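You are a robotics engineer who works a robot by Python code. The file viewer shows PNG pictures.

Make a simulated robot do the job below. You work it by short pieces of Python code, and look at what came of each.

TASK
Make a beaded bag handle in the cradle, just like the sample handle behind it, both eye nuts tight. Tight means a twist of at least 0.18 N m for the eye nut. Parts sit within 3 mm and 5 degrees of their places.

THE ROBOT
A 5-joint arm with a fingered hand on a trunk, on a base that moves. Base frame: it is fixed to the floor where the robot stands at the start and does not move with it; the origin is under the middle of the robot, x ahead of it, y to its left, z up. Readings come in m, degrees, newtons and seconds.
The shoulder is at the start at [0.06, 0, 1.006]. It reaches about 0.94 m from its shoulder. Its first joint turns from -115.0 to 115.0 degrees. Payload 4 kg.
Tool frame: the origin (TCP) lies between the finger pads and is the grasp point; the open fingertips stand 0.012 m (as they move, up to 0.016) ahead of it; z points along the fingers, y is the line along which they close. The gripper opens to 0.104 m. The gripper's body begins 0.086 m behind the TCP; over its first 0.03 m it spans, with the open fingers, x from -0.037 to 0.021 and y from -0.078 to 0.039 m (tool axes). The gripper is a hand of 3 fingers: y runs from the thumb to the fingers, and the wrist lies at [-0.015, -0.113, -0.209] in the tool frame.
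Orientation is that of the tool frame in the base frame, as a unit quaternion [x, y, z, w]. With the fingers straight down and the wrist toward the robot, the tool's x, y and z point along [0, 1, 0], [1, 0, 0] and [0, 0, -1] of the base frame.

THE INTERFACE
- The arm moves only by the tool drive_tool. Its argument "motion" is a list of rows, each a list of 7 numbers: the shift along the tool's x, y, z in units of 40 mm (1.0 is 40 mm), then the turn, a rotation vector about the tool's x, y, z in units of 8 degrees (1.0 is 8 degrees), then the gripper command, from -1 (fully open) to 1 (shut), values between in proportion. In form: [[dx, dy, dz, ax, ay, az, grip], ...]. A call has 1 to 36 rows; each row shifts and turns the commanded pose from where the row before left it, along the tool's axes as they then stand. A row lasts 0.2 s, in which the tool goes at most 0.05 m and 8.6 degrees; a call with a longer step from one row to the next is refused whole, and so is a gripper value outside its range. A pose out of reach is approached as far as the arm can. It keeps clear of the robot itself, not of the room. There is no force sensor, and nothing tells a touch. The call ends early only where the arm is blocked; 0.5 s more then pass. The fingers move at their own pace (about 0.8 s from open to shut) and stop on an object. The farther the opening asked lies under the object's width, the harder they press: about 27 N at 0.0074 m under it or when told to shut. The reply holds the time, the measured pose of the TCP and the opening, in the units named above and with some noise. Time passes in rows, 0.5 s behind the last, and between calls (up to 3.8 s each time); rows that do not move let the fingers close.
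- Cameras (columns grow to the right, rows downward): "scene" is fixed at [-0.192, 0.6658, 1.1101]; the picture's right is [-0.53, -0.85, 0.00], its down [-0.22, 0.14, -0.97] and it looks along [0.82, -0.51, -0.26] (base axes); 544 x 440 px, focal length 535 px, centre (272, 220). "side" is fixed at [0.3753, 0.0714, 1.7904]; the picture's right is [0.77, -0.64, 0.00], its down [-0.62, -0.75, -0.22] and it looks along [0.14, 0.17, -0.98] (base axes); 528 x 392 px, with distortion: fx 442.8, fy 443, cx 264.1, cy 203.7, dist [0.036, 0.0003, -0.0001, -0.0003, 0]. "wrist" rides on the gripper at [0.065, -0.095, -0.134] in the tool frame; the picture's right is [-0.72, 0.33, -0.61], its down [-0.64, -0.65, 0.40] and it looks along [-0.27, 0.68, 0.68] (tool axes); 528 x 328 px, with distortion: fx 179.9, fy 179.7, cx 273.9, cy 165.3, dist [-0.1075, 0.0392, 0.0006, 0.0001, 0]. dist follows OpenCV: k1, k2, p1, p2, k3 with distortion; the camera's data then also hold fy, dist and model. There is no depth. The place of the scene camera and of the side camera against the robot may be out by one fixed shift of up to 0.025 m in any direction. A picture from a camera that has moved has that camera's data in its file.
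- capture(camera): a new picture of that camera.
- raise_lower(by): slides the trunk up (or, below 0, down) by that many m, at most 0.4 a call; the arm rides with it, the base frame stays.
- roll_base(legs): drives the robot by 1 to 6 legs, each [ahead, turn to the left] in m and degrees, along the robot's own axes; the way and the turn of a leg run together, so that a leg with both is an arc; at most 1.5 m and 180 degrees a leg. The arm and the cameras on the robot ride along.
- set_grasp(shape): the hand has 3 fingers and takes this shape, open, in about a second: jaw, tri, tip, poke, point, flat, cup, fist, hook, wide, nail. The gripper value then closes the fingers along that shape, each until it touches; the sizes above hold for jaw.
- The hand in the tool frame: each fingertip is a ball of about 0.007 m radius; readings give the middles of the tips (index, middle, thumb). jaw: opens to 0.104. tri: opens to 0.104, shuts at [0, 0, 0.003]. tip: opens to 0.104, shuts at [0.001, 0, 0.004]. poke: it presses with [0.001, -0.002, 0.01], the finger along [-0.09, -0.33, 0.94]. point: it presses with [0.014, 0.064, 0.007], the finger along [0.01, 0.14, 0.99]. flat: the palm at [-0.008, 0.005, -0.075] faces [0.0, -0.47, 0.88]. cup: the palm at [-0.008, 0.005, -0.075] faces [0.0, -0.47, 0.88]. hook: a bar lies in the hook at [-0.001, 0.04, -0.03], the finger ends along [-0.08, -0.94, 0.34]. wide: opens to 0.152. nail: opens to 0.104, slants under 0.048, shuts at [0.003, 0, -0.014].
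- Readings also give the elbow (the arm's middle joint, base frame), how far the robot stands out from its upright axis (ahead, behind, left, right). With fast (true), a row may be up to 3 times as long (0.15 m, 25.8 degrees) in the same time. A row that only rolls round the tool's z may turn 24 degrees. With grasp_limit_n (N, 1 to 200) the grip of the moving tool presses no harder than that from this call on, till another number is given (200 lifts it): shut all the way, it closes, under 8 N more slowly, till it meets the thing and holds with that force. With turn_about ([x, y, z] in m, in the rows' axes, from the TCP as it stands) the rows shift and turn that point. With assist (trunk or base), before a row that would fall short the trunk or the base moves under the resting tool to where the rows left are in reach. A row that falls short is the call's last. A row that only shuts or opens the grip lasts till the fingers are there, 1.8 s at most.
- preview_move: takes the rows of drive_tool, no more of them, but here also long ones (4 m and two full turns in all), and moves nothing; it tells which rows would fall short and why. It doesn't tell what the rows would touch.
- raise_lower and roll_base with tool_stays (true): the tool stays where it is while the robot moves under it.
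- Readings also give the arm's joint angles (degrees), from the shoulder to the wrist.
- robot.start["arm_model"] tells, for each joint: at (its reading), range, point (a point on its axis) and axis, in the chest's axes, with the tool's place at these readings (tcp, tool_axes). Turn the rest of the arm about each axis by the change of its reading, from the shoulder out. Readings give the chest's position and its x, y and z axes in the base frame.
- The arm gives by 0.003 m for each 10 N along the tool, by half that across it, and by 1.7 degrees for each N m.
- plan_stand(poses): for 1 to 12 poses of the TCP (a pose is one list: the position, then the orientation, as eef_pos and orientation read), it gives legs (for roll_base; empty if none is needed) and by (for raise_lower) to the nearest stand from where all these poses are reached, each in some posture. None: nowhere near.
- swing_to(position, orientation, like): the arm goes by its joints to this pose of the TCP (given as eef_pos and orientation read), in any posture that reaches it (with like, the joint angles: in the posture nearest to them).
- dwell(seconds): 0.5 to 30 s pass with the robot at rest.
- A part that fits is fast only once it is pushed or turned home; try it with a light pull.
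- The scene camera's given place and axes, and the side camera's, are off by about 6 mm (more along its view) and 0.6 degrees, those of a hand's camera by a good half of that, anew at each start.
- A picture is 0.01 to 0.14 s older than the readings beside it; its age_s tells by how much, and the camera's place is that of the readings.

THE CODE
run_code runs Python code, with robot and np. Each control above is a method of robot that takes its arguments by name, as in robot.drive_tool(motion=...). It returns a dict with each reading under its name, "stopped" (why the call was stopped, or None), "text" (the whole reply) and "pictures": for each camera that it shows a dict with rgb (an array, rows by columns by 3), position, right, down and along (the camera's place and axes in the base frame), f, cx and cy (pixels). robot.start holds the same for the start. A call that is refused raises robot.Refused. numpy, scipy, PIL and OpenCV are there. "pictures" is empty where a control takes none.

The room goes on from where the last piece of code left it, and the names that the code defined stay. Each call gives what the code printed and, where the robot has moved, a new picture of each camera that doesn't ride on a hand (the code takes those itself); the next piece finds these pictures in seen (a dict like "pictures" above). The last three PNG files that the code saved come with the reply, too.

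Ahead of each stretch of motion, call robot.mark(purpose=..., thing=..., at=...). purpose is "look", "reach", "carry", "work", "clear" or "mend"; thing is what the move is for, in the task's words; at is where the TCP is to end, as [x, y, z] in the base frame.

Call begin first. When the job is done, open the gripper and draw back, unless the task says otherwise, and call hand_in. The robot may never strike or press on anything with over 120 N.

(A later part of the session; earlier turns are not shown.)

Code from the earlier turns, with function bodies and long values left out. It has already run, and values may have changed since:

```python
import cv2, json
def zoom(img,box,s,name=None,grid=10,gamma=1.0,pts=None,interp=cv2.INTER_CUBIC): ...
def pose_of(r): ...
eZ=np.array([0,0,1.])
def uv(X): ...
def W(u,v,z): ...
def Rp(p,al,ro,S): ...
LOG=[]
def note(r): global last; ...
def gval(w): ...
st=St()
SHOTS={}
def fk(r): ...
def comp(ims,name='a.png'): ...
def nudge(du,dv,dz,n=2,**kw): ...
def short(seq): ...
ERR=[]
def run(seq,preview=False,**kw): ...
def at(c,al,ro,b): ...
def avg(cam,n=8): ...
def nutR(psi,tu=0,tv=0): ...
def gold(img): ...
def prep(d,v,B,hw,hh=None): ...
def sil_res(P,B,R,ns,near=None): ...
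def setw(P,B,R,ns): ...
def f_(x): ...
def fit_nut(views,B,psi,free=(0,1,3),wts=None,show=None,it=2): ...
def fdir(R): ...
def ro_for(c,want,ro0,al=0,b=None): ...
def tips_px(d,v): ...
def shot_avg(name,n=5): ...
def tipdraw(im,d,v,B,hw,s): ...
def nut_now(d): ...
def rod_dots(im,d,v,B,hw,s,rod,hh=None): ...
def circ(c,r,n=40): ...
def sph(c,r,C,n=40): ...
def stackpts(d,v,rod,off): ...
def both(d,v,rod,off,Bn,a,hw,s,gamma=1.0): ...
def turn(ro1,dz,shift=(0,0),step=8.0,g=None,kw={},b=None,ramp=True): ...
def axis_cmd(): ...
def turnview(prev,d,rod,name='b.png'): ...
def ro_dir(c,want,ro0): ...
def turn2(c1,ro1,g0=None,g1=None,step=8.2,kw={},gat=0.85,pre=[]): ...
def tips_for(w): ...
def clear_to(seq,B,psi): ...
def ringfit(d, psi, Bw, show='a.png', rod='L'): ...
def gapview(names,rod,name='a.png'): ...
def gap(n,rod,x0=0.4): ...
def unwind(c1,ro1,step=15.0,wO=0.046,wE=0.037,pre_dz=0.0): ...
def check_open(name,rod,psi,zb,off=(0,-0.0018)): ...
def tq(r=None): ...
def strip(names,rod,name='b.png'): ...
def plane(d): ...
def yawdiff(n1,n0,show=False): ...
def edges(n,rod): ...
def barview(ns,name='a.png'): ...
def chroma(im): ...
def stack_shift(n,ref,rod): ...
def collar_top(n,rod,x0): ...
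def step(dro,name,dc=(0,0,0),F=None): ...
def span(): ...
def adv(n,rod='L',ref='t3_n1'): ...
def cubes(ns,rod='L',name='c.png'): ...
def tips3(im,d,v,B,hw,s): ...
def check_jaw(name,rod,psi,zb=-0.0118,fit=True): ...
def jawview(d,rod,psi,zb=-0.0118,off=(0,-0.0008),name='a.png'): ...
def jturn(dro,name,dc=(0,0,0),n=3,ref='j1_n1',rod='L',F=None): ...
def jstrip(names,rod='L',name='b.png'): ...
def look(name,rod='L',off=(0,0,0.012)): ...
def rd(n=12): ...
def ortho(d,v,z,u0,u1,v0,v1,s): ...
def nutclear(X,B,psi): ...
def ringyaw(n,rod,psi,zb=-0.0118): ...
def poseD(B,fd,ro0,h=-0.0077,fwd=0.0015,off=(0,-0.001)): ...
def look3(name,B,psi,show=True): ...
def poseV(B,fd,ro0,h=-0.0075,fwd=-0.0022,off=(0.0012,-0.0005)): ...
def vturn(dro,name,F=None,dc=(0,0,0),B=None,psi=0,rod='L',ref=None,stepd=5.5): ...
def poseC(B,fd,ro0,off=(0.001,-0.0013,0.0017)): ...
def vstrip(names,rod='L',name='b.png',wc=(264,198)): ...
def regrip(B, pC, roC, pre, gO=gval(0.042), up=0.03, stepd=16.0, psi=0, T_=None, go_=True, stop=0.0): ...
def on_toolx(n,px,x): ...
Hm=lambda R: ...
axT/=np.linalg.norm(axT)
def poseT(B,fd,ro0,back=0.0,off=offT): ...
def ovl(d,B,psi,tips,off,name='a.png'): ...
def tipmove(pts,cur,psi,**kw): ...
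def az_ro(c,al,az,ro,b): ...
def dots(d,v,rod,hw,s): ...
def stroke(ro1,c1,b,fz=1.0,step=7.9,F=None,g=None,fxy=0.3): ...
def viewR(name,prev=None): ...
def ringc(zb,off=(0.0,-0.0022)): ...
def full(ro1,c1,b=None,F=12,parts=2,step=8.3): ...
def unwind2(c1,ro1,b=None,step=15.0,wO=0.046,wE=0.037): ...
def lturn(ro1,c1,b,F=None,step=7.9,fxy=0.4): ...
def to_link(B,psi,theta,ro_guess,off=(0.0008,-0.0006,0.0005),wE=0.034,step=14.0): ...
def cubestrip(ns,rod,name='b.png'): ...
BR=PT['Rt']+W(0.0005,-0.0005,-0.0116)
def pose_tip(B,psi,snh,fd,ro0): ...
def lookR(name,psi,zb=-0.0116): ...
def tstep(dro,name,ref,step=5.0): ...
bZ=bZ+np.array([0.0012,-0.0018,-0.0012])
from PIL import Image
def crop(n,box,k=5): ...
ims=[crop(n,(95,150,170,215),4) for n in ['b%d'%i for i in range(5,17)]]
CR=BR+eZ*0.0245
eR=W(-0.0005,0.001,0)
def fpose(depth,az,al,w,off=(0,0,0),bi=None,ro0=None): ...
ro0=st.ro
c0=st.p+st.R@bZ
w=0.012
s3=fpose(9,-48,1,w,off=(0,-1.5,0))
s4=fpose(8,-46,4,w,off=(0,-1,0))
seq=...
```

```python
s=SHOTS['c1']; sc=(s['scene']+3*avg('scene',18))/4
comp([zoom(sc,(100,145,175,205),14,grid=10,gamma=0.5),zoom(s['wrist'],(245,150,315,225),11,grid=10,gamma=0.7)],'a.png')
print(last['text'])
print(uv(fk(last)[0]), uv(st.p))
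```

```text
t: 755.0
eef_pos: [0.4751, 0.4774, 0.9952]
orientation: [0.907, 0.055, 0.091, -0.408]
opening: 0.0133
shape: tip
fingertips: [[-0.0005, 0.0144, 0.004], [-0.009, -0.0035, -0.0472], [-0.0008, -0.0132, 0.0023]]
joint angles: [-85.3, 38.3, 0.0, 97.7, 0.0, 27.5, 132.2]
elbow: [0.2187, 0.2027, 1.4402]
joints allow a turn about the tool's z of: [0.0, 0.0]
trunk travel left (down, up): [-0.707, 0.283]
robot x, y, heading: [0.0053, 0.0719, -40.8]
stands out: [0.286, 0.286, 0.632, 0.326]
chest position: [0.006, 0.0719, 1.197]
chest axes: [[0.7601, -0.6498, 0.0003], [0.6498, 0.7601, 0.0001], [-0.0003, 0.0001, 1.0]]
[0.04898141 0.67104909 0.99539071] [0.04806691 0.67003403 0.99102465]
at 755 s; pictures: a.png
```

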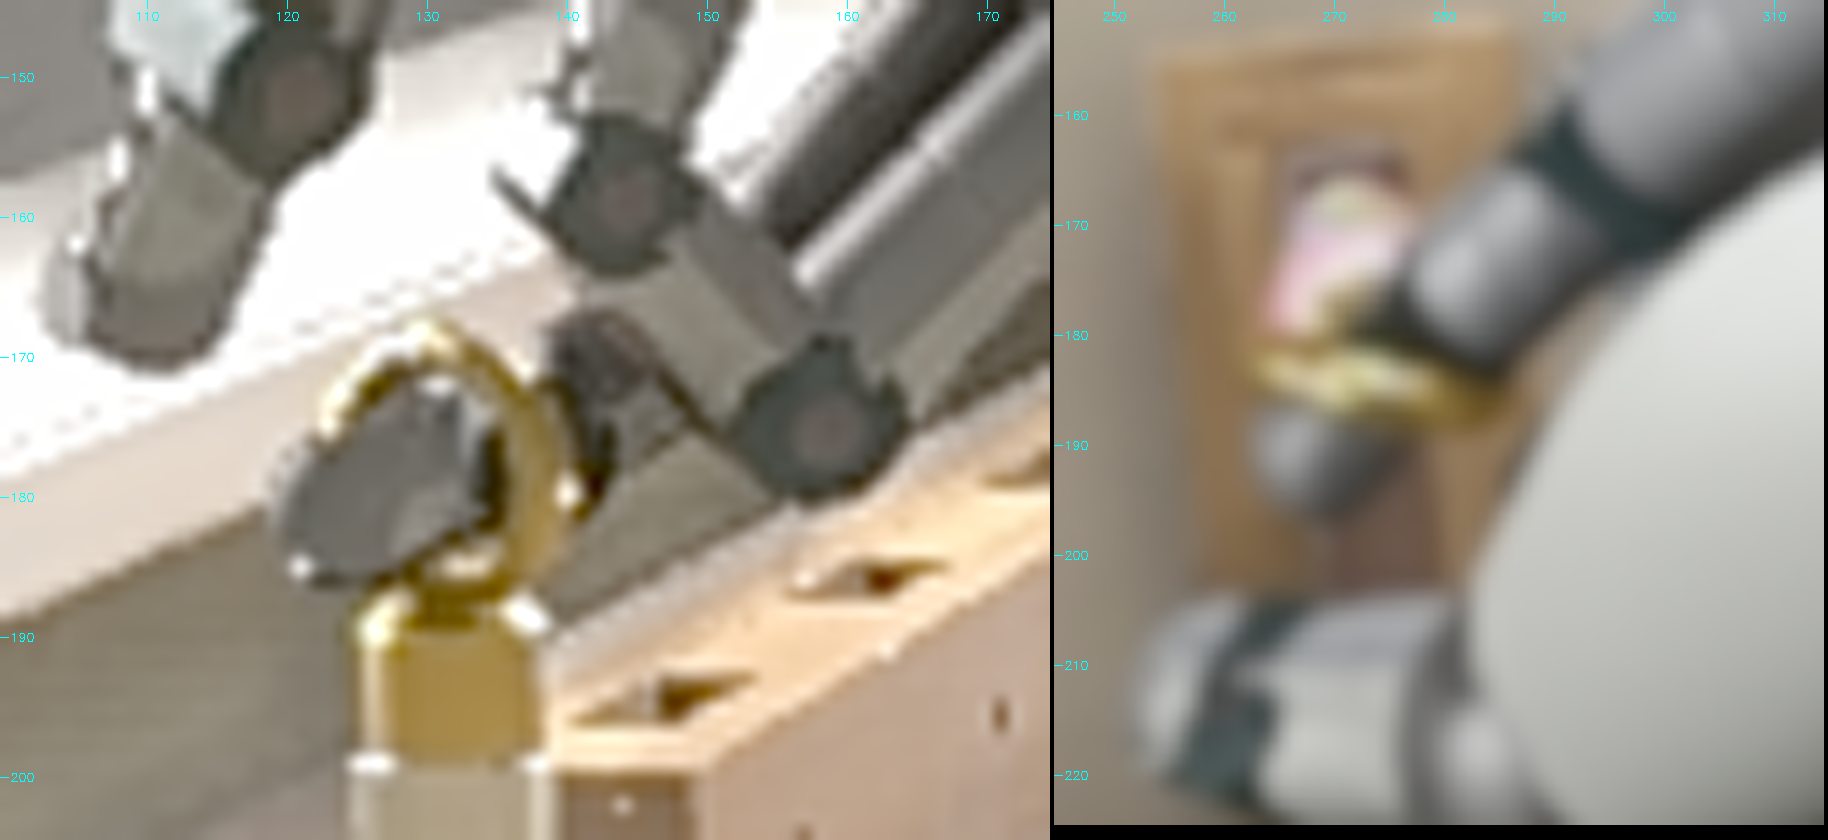

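```python
E=np.array(ERR); print(len(E)); print(np.round(E[-75:],1).tolist())
t=robot.preview_move(motion=[[0,0,0,0,0,0,st.g]]); print(t['text']); print({k:v for k,v in t.items() if k not in('text','pictures')})
```

```text
228
[[0.1, 1.1, -0.3, -2.3, 0.6, -2.2], [-0.9, 1.1, -2.1, -1.1, 0.6, -1.7], [-2.2, 1.3, -0.7, -2.5, 1.3, -1.0], [-1.9, 2.5, -2.6, -0.7, 1.0, -3.8], [-3.2, 0.6, -0.6, -2.9, 0.3, -1.2], [-0.8, 1.6, -0.8, -2.3, 0.5, -1.5], [-0.7, 1.4, -1.0, -0.7, 0.9, -2.0], [0.3, 1.7, -0.8, -0.7, 1.3, -0.9], [0.5, 0.3, -0.9, -0.1, 0.4, -1.8], [-1.4, 1.3, -1.0, -0.2, 0.9, -0.6], [-1.6, 1.6, -0.9, -0.6, 0.7, -1.1], [0.6, 0.9, -1.5, -0.2, -0.3, -3.6], [-1.0, 1.2, -0.3, -0.6, 0.8, -1.9], [-1.9, 0.6, 0.2, -2.0, 0.4, -1.2], [-5.9, 2.5, 4.0, -6.6, 2.0, 5.0], [-0.7, 1.2, -2.5, -0.8, 2.6, -1.2], [-2.6, 1.3, -1.2, -1.1, 2.0, -1.6], [-2.4, 1.8, -0.9, -2.4, 2.6, -0.8], [-3.0, 1.9, 1.7, -3.0, 2.6, 0.8], [-0.0, 2.5, -1.0, 0.2, 3.1, -0.4], [-1.0, 2.3, 0.2, 0.3, 3.0, 0.0], [-0.7, 1.5, 2.1, 1.1, 2.5, 0.7], [-0.7, 1.0, -0.5, 0.9, 2.0, -0.5], [-1.0, 0.2, -1.4, 1.2, 1.4, -2.5], [-1.4, 1.6, -1.8, 0.6, 2.7, -1.7], [-0.4, 1.8, -0.5, 0.3, 2.7, -0.2], [1.0, -1.9, -0.6, 0.0, -1.5, -0.9], [0.1, -4.8, -2.3, 0.4, -2.8, -2.3], [0.9, -1.2, -1.9, 1.6, -1.5, -1.4], [-0.1, -1.5, -1.3, 0.9, -2.2, -0.4], [0.6, 0.5, -3.5, 1.2, -0.2, -2.0], [-0.4, -0.3, -2.9, 1.0, -0.4, -2.0], [0.7, 0.7, -1.7, 0.4, 0.2, -1.8], [1.0, 2.3, -2.8, 0.6, 0.5, -1.3], [0.1, 0.0, -0.9, 1.2, -0.1, -1.4], [-0.6, -0.6, -0.3, 1.7, -0.6, -1.2], [-0.6, 0.7, -0.7, 0.4, 0.5, -1.4], [-0.8, 0.2, -2.0, 0.7, -0.2, -1.9], [1.6, 1.6, -1.6, 0.7, 1.2, 0.1], [0.2, -0.9, 0.2, 0.6, -1.5, -0.4], [-1.3, -0.3, -0.8, 0.3, -0.0, -0.3], [-0.5, -0.6, -0.6, 0.0, -0.7, 0.2], [-1.3, -1.3, 0.9, -0.3, -0.7, 2.1], [-1.1, 0.3, -0.6, -0.7, -0.4, 0.8], [-1.3, 0.6, -0.7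, -1.3, -0.3, 0.6], [-2.7, 0.3, 2.2, -1.9, -0.9, 2.5], [-1.1, -0.5, 0.3, -0.5, -1.1, 1.0], [-2.2, -1.4, 1.2, -0.9, -0.4, 1.6], [-1.3, -1.1, 3.2, -0.6, -1.0, 2.6], [-2.0, -1.0, 2.8, -0.5, -1.1, 2.7], [-1.8, -0.9, 1.3, -0.9, -1.2, 2.9], [-0.1, 0.2, 2.2, -0.5, -0.8, 2.9], [-1.3, -1.8, 1.4, -0.5, -0.7, 2.9], [-2.5, 0.3, 1.6, -1.8, -0.5, 3.0], [-2.7, -0.6, 2.7, -1.6, 0.3, 4.2], [-0.9, -2.0, 3.2, -0.9, -0.6, 3.3], [0.2, -1.1, 3.7, 0.4, -2.3, 2.3], [-1.8, 1.7, -1.3, -1.8, 1.0, -2.1], [-1.2, 0.4, -0.9, -2.1, 1.0, -1.2], [-3.3, -0.2, -0.8, -3.1, 0.3, -1.2], [-1.0, 0.8, -0.3, -1.9, 0.6, 0.3], [-2.0, 1.6, 1.0, -2.0, 0.6, -0.7], [-2.4, 2.7, -2.9, -2.6, 1.2, -1.6], [-1.9, 0.5, -2.2, -1.4, 0.3, -1.7], [-0.4, 0.6, -0.3, -1.3, 0.0, -0.4], [-1.7, 3.2, -0.9, -2.2, 1.2, -1.7], [-1.6, 0.3, -1.1, -2.5, 0.5, -0.5], [-2.1, 0.7, -1.2, -1.6, 0.5, -1.1], [-0.0, 2.6, -2.0, -1.8, 0.3, -1.3], [-1.6, 1.1, 0.5, -0.9, -0.1, -0.3], [0.1, 0.4, 0.3, -2.1, 0.2, -0.2], [-1.2, 2.3, -0.8, -1.3, 0.5, -0.2], [-0.7, 0.4, 0.8, -0.6, -0.0, -0.8], [-1.7, 1.6, -0.0, -1.7, 0.2, -0.8], [-0.4, 1.8, 4.2, 0.9, 1.0, 4.4]]
every row is in reach
fingertips at the last pose, as now bent (base frame): [[0.477, 0.47, 0.977], [0.459, 0.444, 1.022], [0.471, 0.488, 0.998]]
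{'stopped': None, 'every row is in reach': '', 'fingertips at the last pose, as now bent (base frame)': [[0.477, 0.47, 0.977], [0.459, 0.444, 1.022], [0.471, 0.488, 0.998]]}
at 755 s; pictures: scene, side
```

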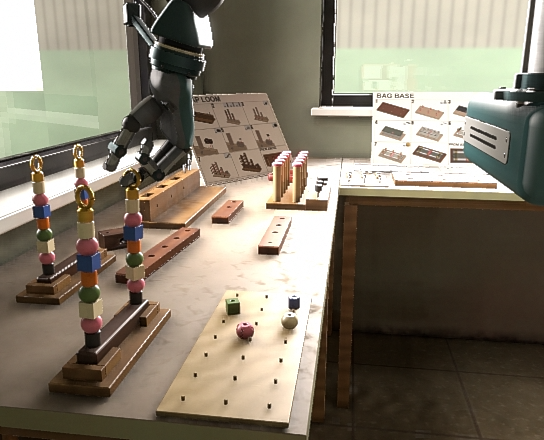

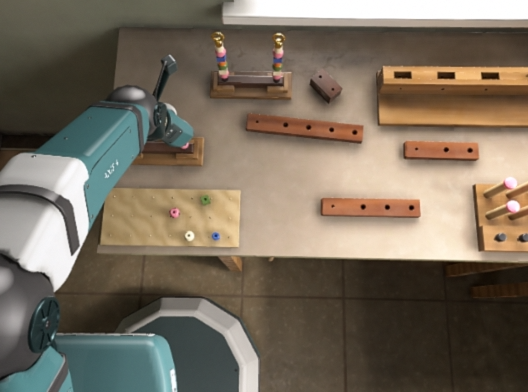

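```python
r=note(robot.dwell(seconds=1.5)); print(np.round(uv(pose_of(r)[0]-st.p)*1000,1),np.round(uv(fk(r)[0]-st.p)*1000,1),r['fingertips'])
d=lookR('c2',75)
```

```text
t 756.5 uvz [0.0478 0.6718 0.9947] open 0.0133 q [-85.4, 38.4, 0.0, 97.7, 0.0, 27.5, 132.2] stop None
[-0.3  1.7  3.7] [-0.   0.7  3.2] [[-0.0005, 0.0134, 0.0041], [-0.009, -0.0035, -0.0472], [-0.0008, -0.0132, 0.0023]]
tips in ring frame (s,n,h) [[1.5, 2.4, 2.0], [-28.1, -10.3, 46.2], [6.6, 18.8, 22.5]] axis in tool (readings) [-2.5 23.   8.9]
shift L,R [array([5.  , 2.88]), array([1.07, 4.27])]
at 757 s; pictures: scene, side, a.png
```

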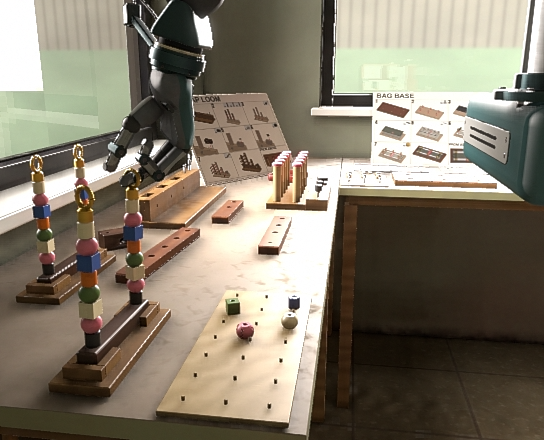

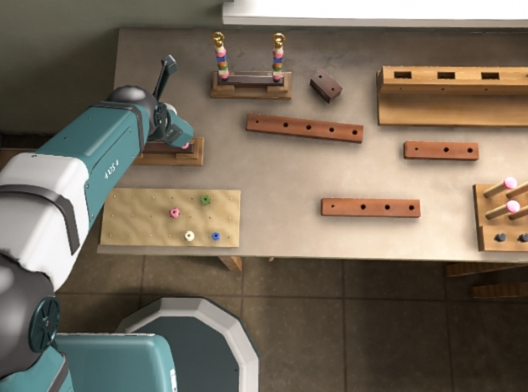

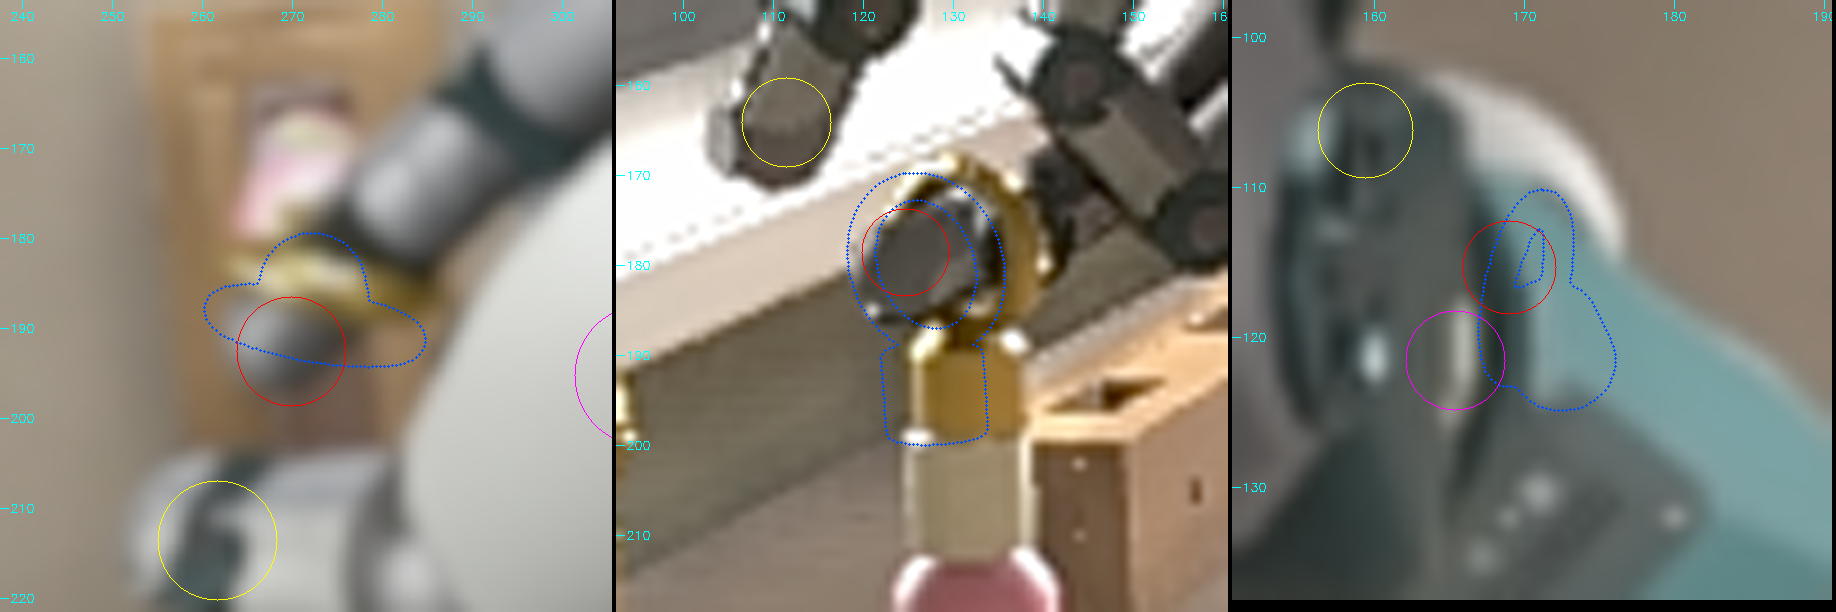

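```python
def fp(depth,az,al,w,h=0.7,s=0):
    global eR
    eR=W(-0.0003,0.0013,0.00022*al)
    sv=np.array([np.cos(np.radians(az+90)),np.sin(np.radians(az+90))])*s
    return fpose(depth,az,al,w,off=(sv[0],sv[1],h))
seq=[fp(3,-42,17,0.012,h=0.0),fp(3,-38,20,0.005,h=-0.5),fp(3,-34,24,0.005,h=0),fp(3,-31,27,0.005,h=0.3),fp(3,-30,28,0.005,h=0.3)]
for s in seq:
    R=Rp(s[0],s[1],s[2],st.S); a=uv(R@axT); print(np.round(uv(s[0]),4),round(s[1],1),round(s[2],1),'pitch',round(np.degrees(np.arcsin(a[2])),1))
print(uv(st.p),st.ro,short(seq))
assert short(seq) is None
robot.mark(purpose='clear',thing='right eye nut',at=[float(x) for x in seq[-1][0]])
r=run(seq); tq()
d=lookR('c3',75); barview(['rodR','c2','c3'],'b.png')
```

```text
[0.0476 0.6693 0.9878] 17 130.0 pitch 5.8
[0.0492 0.6671 0.984 ] 20 125.0 pitch 5.4
[0.0488 0.666  0.9834] 24 120.0 pitch 4.9
[0.0485 0.6652 0.9828] 27 116.1 pitch 5.0
[0.0484 0.6649 0.9825] 28 114.8 pitch 5.2
[0.04806691 0.67003403 0.99102465] 132.36113511579742 None
t 758.0 uvz [0.0478 0.6661 0.9851] open 0.0064 q [-84.3, 37.0, 0.0, 107.6, 0.0, 6.9, 114.8] stop None
  err mm [-0.6  1.2  2.6] deg [ 0.6  -0.09 -0.04] rows 5 tips [[0.001, 0.0046, 0.002], [-0.009, -0.0048, -0.048], [0.0003, -0.0094, 0.002]]
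  yaw lag -0.04  q5 lag 0.03  span 14.0  tips x 1.0 0.3  fingers dir -6.5
tips in ring frame (s,n,h) [[-0.2, 4.8, 1.0], [-34.7, -17.6, 32.6], [-2.3, 15.0, 10.4]] axis in tool (readings) [-1.5 14.6  4.6]
shift L,R [array([2.24, 0.67]), array([0.25, 0.25])]
at 758 s; pictures: scene, side, a.png, b.png
```

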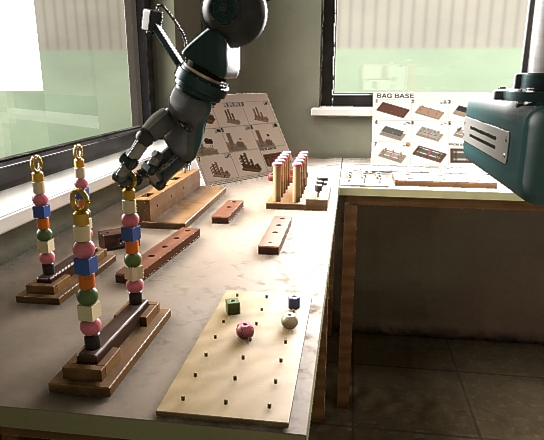

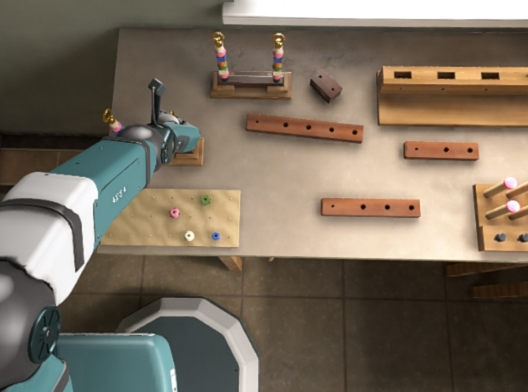

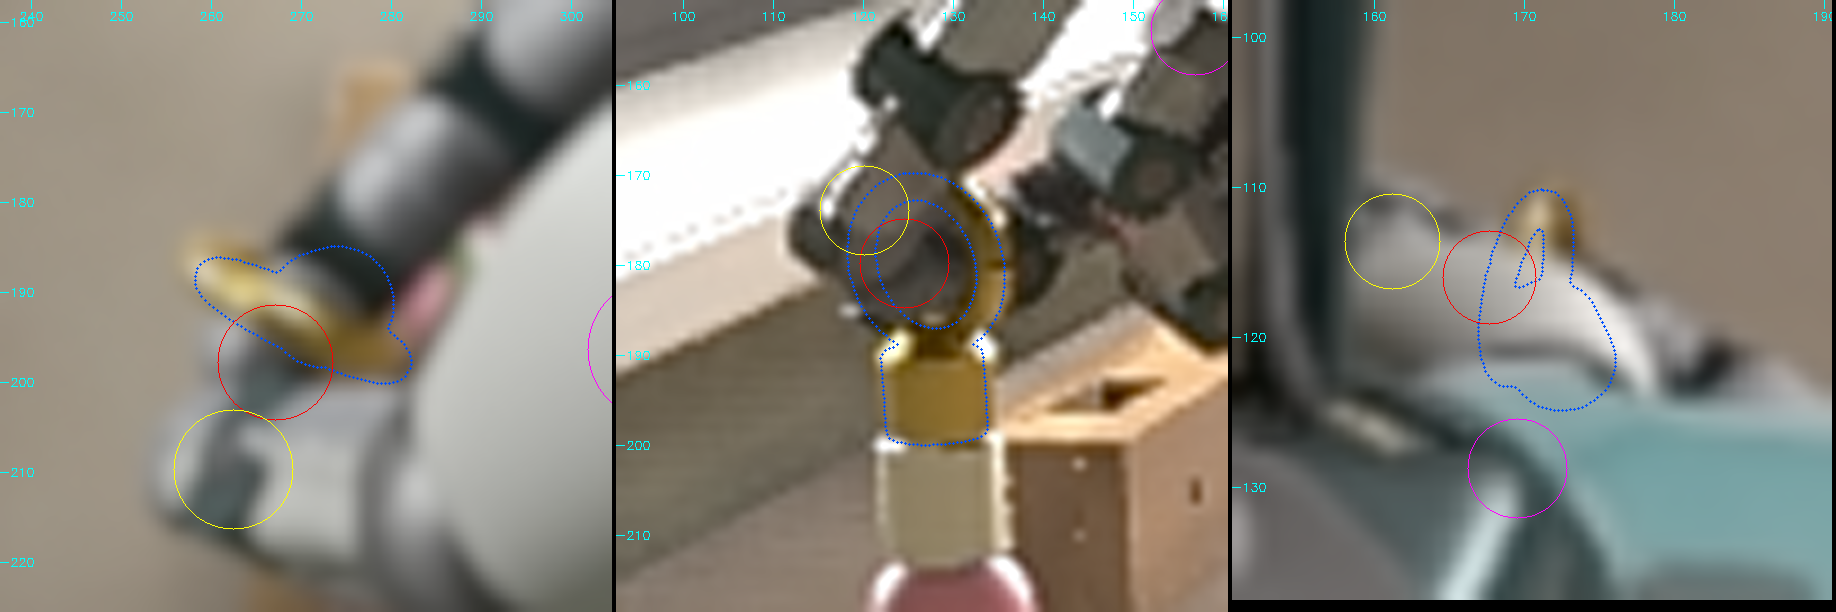

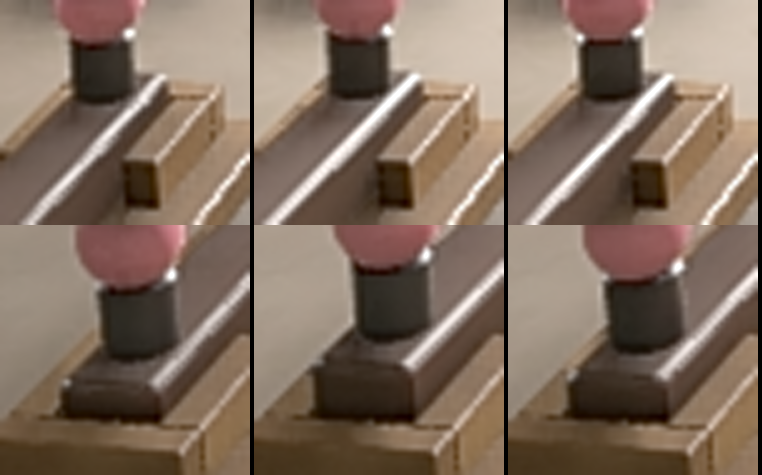

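```python
r=nudge(0,0,3.0,n=4); tq()
d=lookR('c4',75); barview(['rodR','c3','c4'],'b.png')
```

```text
t 759.3 uvz [0.0486 0.6652 0.9887] open 0.0072 q [-84.3, 36.4, 0.0, 107.9, 0.0, 7.1, 114.8] stop None
  err mm [0.2 0.3 3.2] deg [ 0.6  -0.09 -0.04] rows 4 tips [[0.0012, 0.0091, 0.0045], [-0.0095, -0.0038, -0.0473], [0.0004, -0.0107, 0.0028]]
  yaw lag -0.04  q5 lag 0.03  span 19.8  tips x 1.2 0.4  fingers dir -6.5
tips in ring frame (s,n,h) [[1.0, 2.1, 0.1], [-35.4, -18.7, 34.8], [-2.6, 15.4, 14.4]] axis in tool (readings) [-2.8 16.5  7.7]
shift L,R [array([5.5 , 4.06]), array([1.14, 2.89])]
at 759 s; pictures: scene, side, a.png, b.png
```

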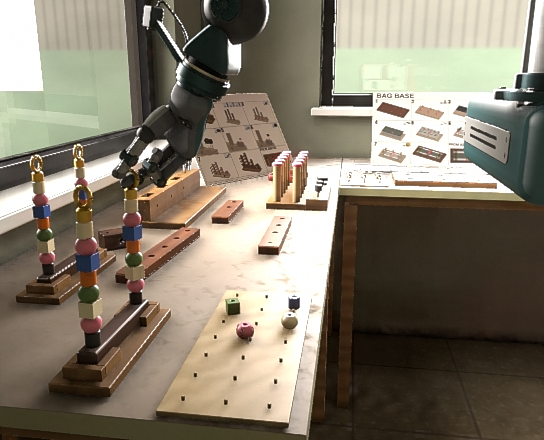

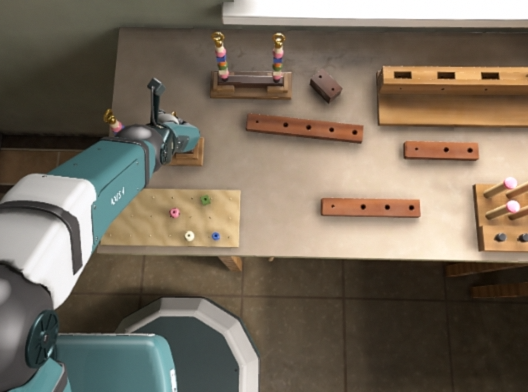

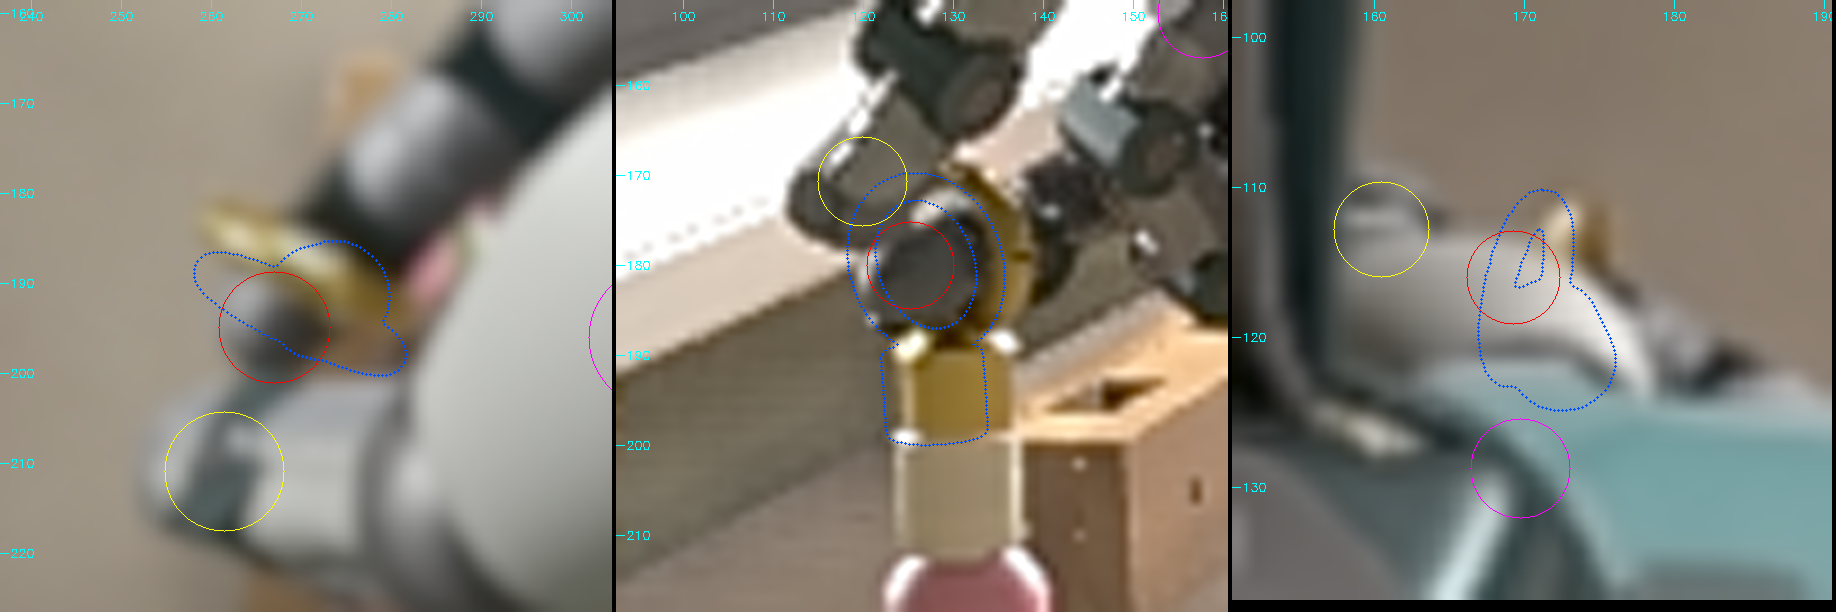

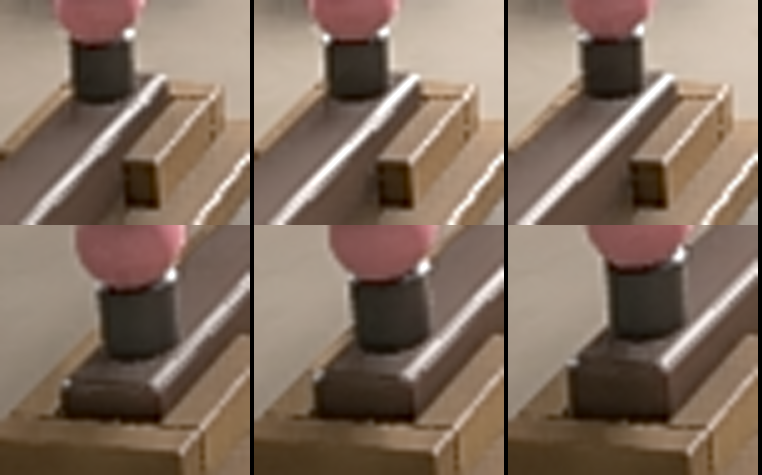

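```python
s=SHOTS['c4']; sc=(s['scene']+3*avg('scene',18))/4; wr=(s['wrist']+3*avg('wrist',18))/4
comp([zoom(sc,(108,158,152,200),20,grid=5,gamma=0.5),zoom(wr,(248,165,295,212),18,grid=10,gamma=0.7)],'a.png')
```

```text
at 759 s; pictures: a.png
```

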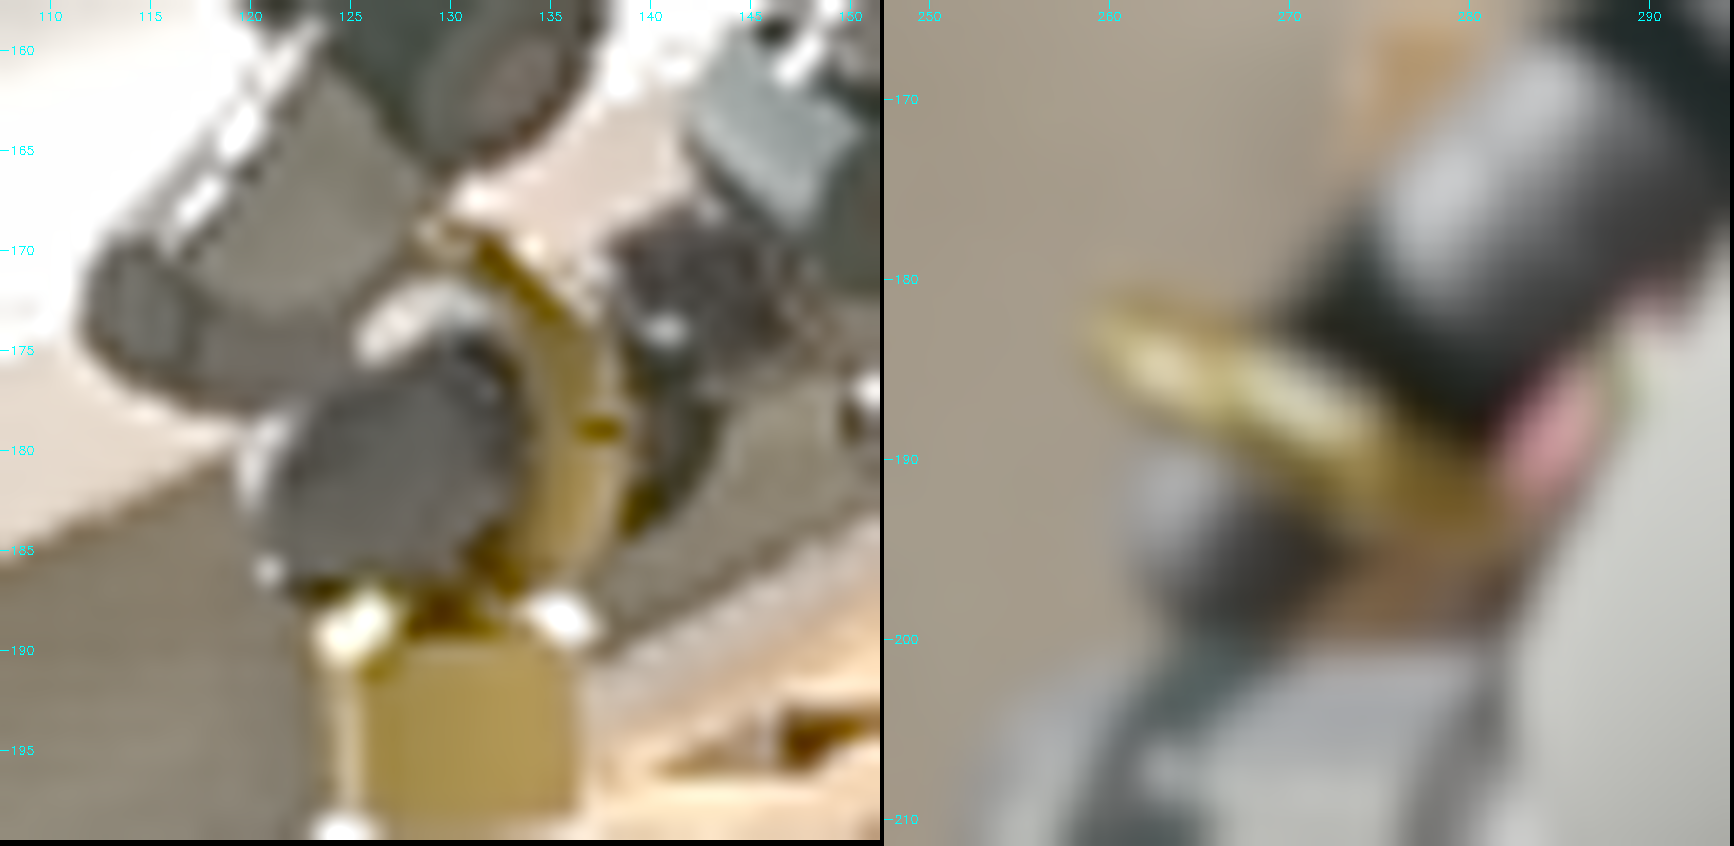

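```python
r=nudge(0,0,2.2,n=4); tq()
def big(n,prev=None):
    s=SHOTS[n]; sc=(s['scene']+2*avg('scene',12))/3; wr=(s['wrist']+2*avg('wrist',12))/3
    comp([zoom(sc,(106,155,156,202),17,grid=5,gamma=0.5),zoom(wr,(245,162,298,215),15,grid=10,gamma=0.7)],'b.png')
d=lookR('c5',75); big('c5')
```

```text
t 760.3 uvz [0.0473 0.6651 0.9904] open 0.0063 q [-84.3, 36.2, 0.0, 107.9, 0.0, 7.4, 114.8] stop None
  err mm [-1.1  0.2  2.7] deg [ 0.6  -0.09 -0.04] rows 4 tips [[0.0006, 0.0106, 0.0039], [-0.0095, -0.0038, -0.0473], [0.0004, -0.0107, 0.0028]]
  yaw lag -0.04  q5 lag 0.03  span 21.3  tips x 0.6 0.4  fingers dir -6.5
tips in ring frame (s,n,h) [[-0.0, 2.0, 0.9], [-35.8, -17.5, 36.5], [-3.0, 16.7, 16.1]] axis in tool (readings) [-2.8 18.5  8.1]
shift L,R [array([6.77, 4.68]), array([1.54, 3.51])]
at 760 s; pictures: scene, side, a.png, b.png
```

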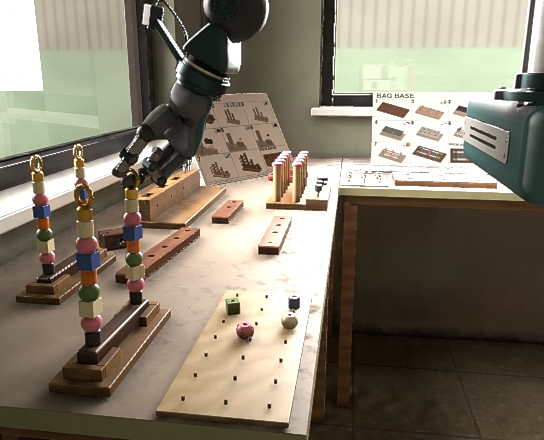

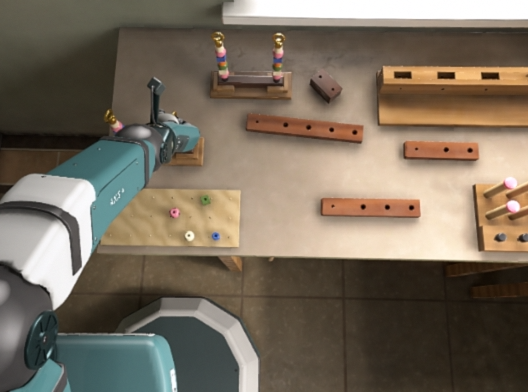

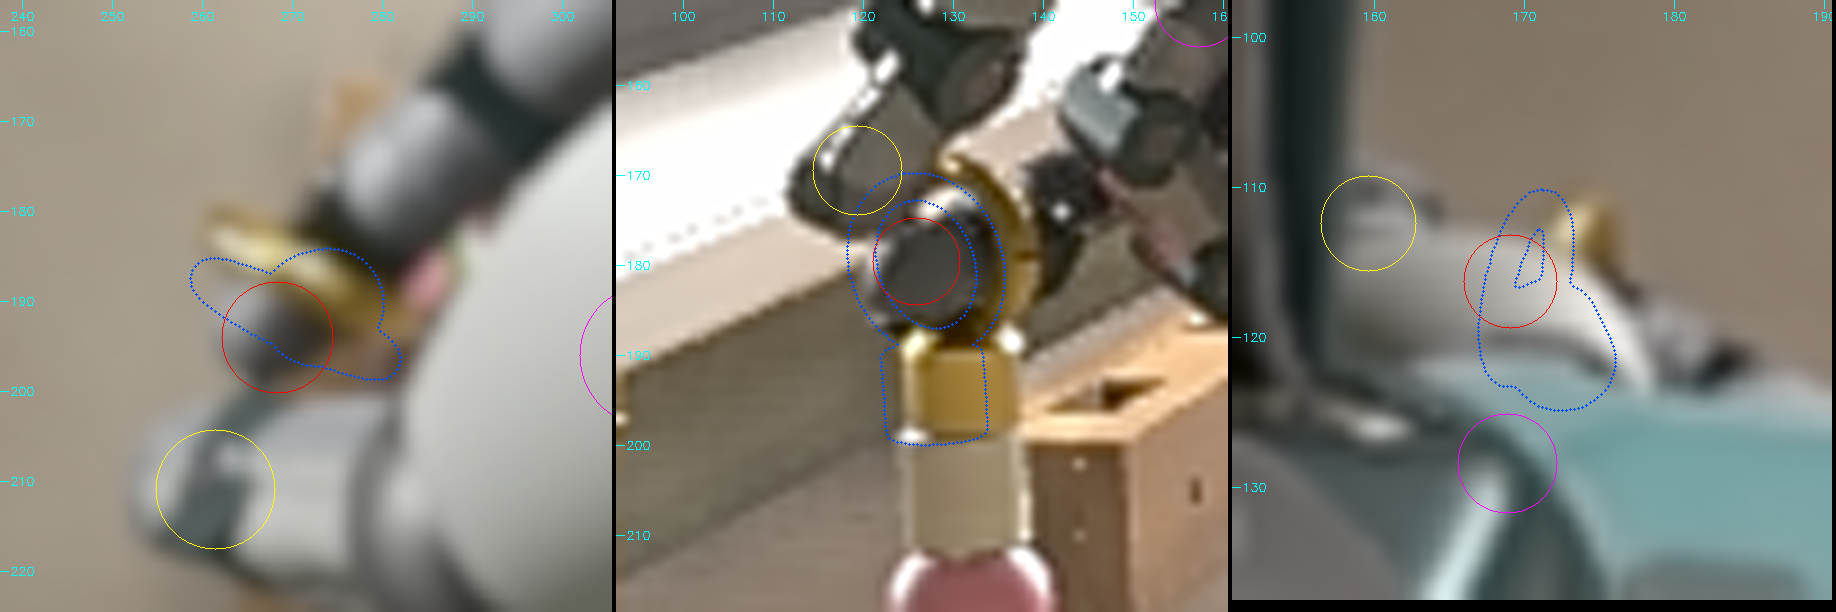

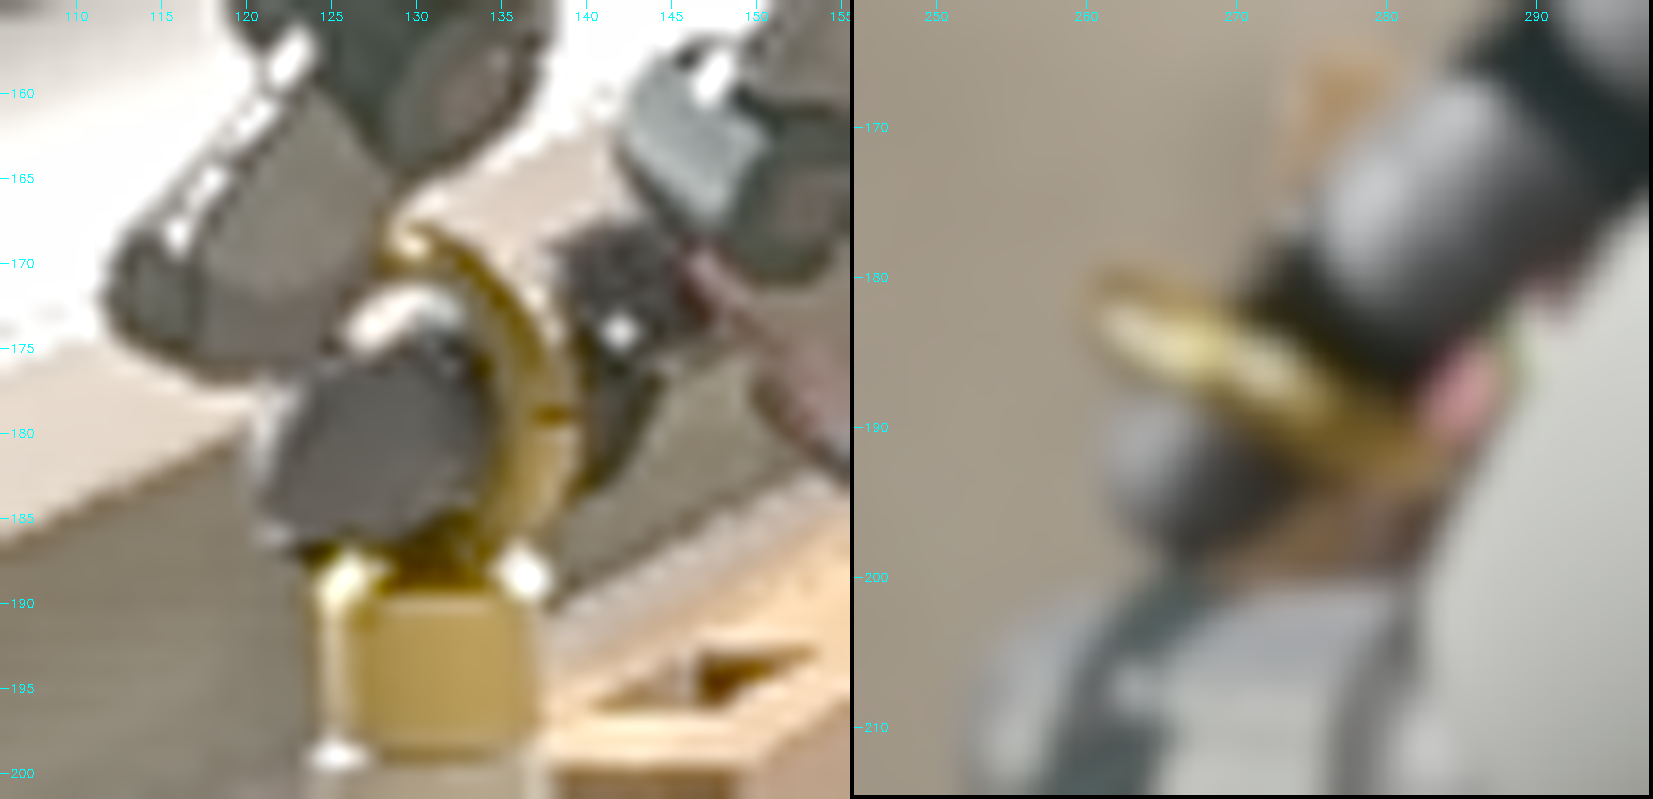

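```python
robot.mark(purpose='mend',thing='right eye nut (ring caught on finger)',at=[float(x) for x in st.p+W(-0.006,0.002,0.0008)])
r=nudge(-6.2,2.0,0.8,n=3); tq()
d=lookR('c6',75); big('c6')
```

```text
t 761.4 uvz [0.0415 0.6685 0.9881] open 0.0065 q [-84.9, 36.4, 0.0, 107.4, 0.0, 7.8, 114.9] stop None
  err mm [-0.7  1.6 -0.4] deg [ 0.39  0.09 -0.12] rows 3 tips [[0.0015, 0.0114, 0.0045], [-0.0095, -0.0038, -0.0473], [0.0004, -0.0107, 0.0028]]
  yaw lag -0.12  q5 lag -0.07  span 22.1  tips x 1.5 0.4  fingers dir -5.9
tips in ring frame (s,n,h) [[2.9, 8.1, -1.9], [-33.8, -11.4, 34.2], [-1.4, 23.1, 13.8]] axis in tool (readings) [-1.6 21.4  1.7]
shift L,R [array([0.7 , 0.19]), array([-0.15, -0.23])]
at 761 s; pictures: scene, side, a.png, b.png
```

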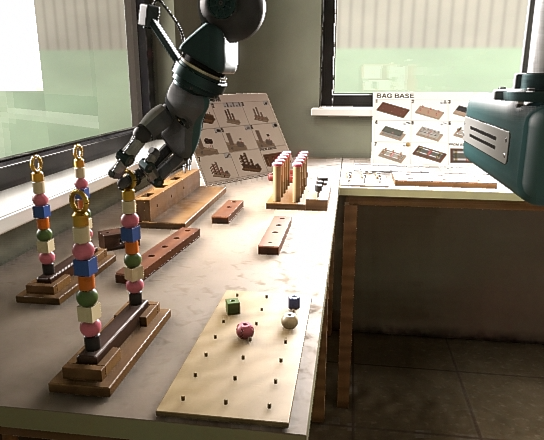

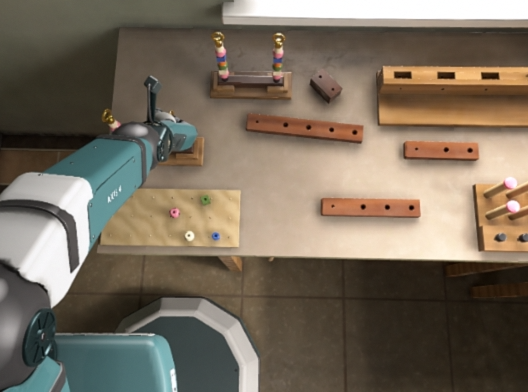

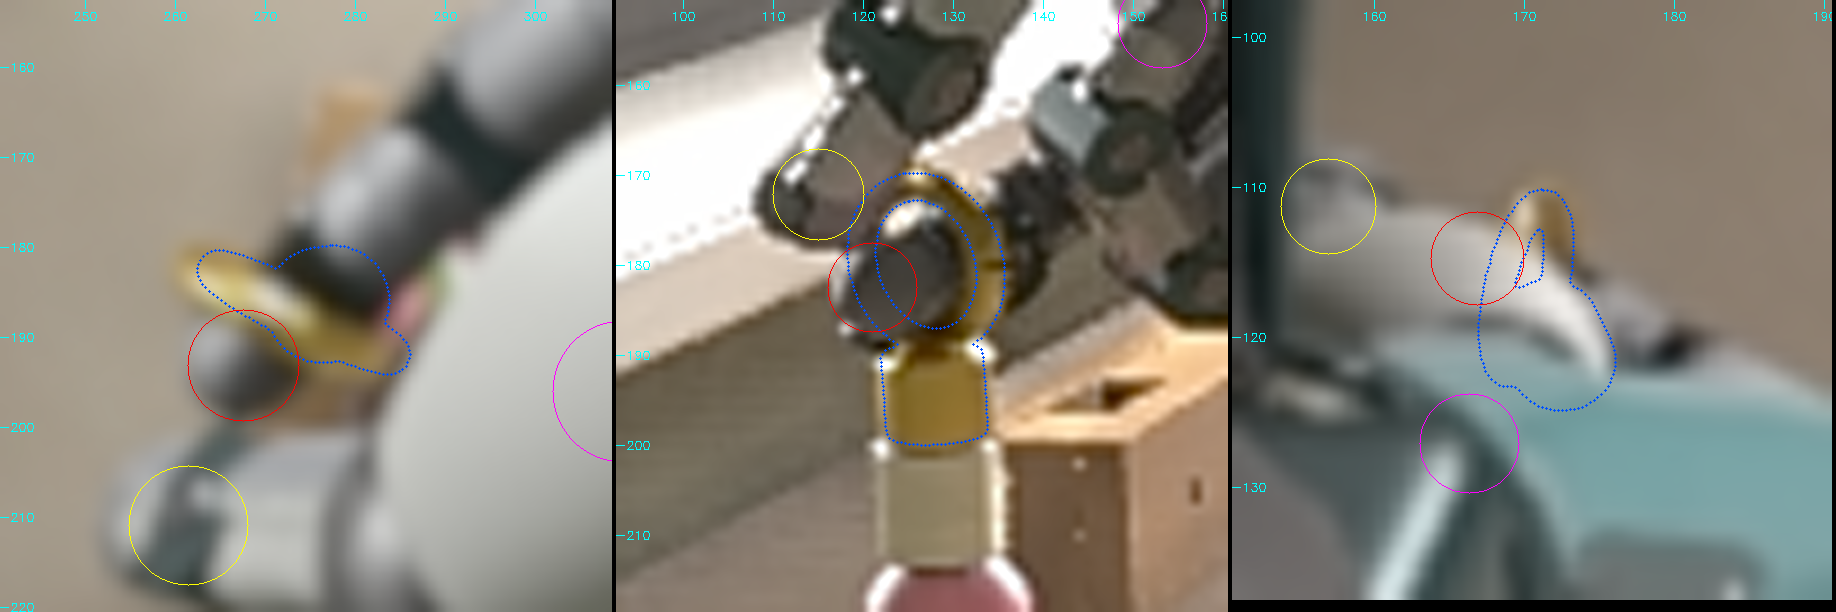

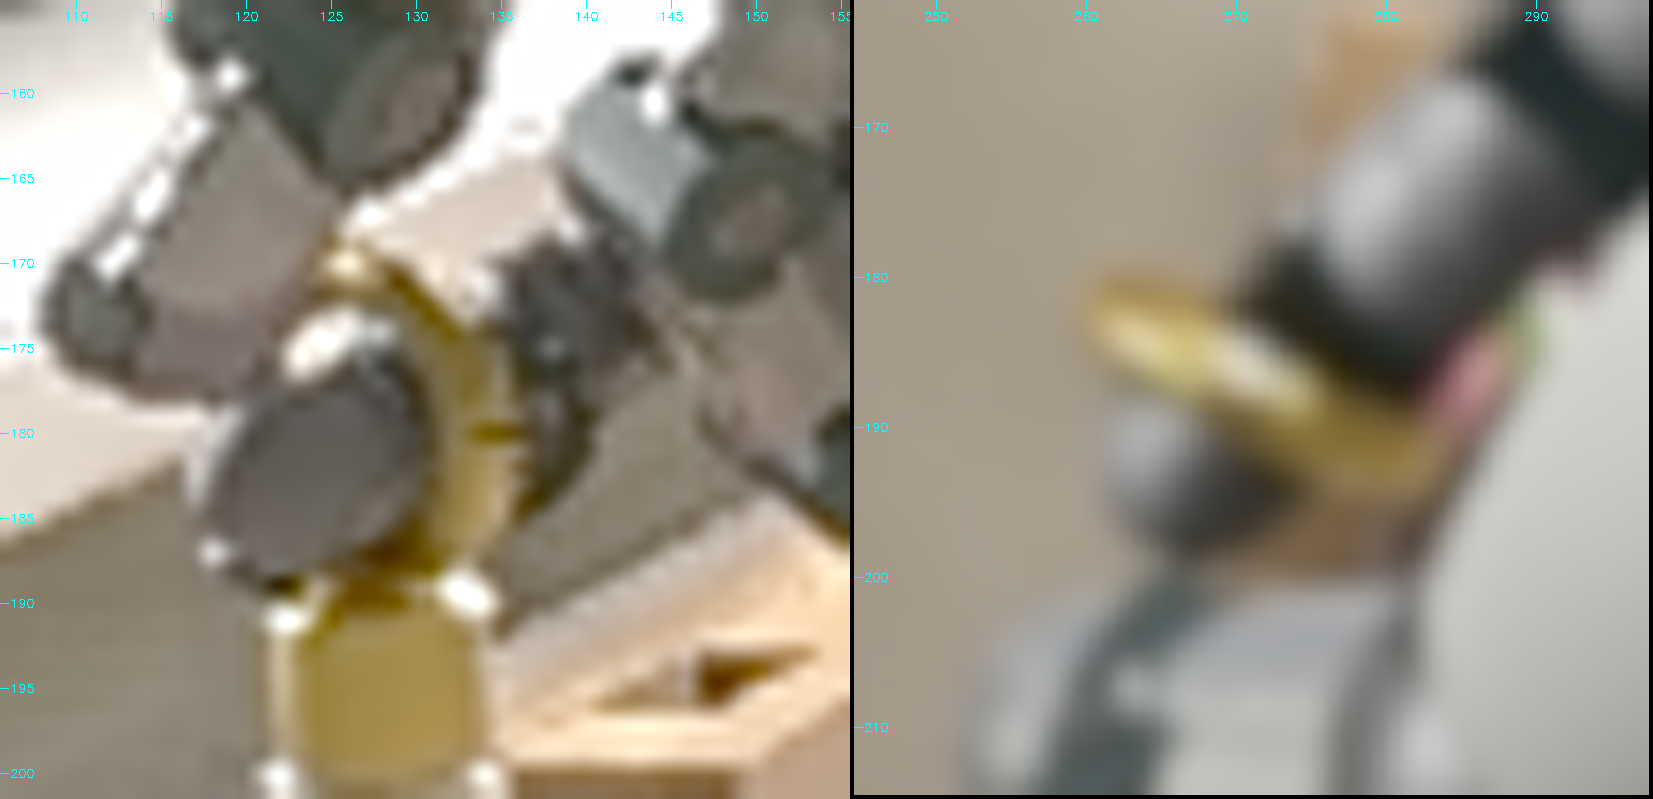

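```python
r=nudge(0,0,2.6,n=2); tq()
d=lookR('c7',75); big('c7')
```

```text
t 762.3 uvz [0.0407 0.6682 0.9911] open 0.0046 q [-85.0, 36.2, 0.0, 107.5, 0.0, 8.0, 115.0] stop None
  err mm [-1.5  1.3  0. ] deg [ 0.25  0.06 -0.09] rows 2 tips [[-0.0006, 0.0115, 0.005], [-0.0095, -0.0038, -0.0473], [0.0004, -0.0107, 0.0028]]
  yaw lag -0.09  q5 lag -0.17  span 22.2  tips x -0.6 0.4  fingers dir -5.9
tips in ring frame (s,n,h) [[0.9, 9.6, -0.2], [-34.3, -10.7, 37.2], [-1.9, 23.8, 16.8]] axis in tool (readings) [-2.3 24.   3.3]
shift L,R [array([ 0.09, -0.41]), array([-0.28,  0.24])]
at 762 s; pictures: scene, side, a.png, b.png
```

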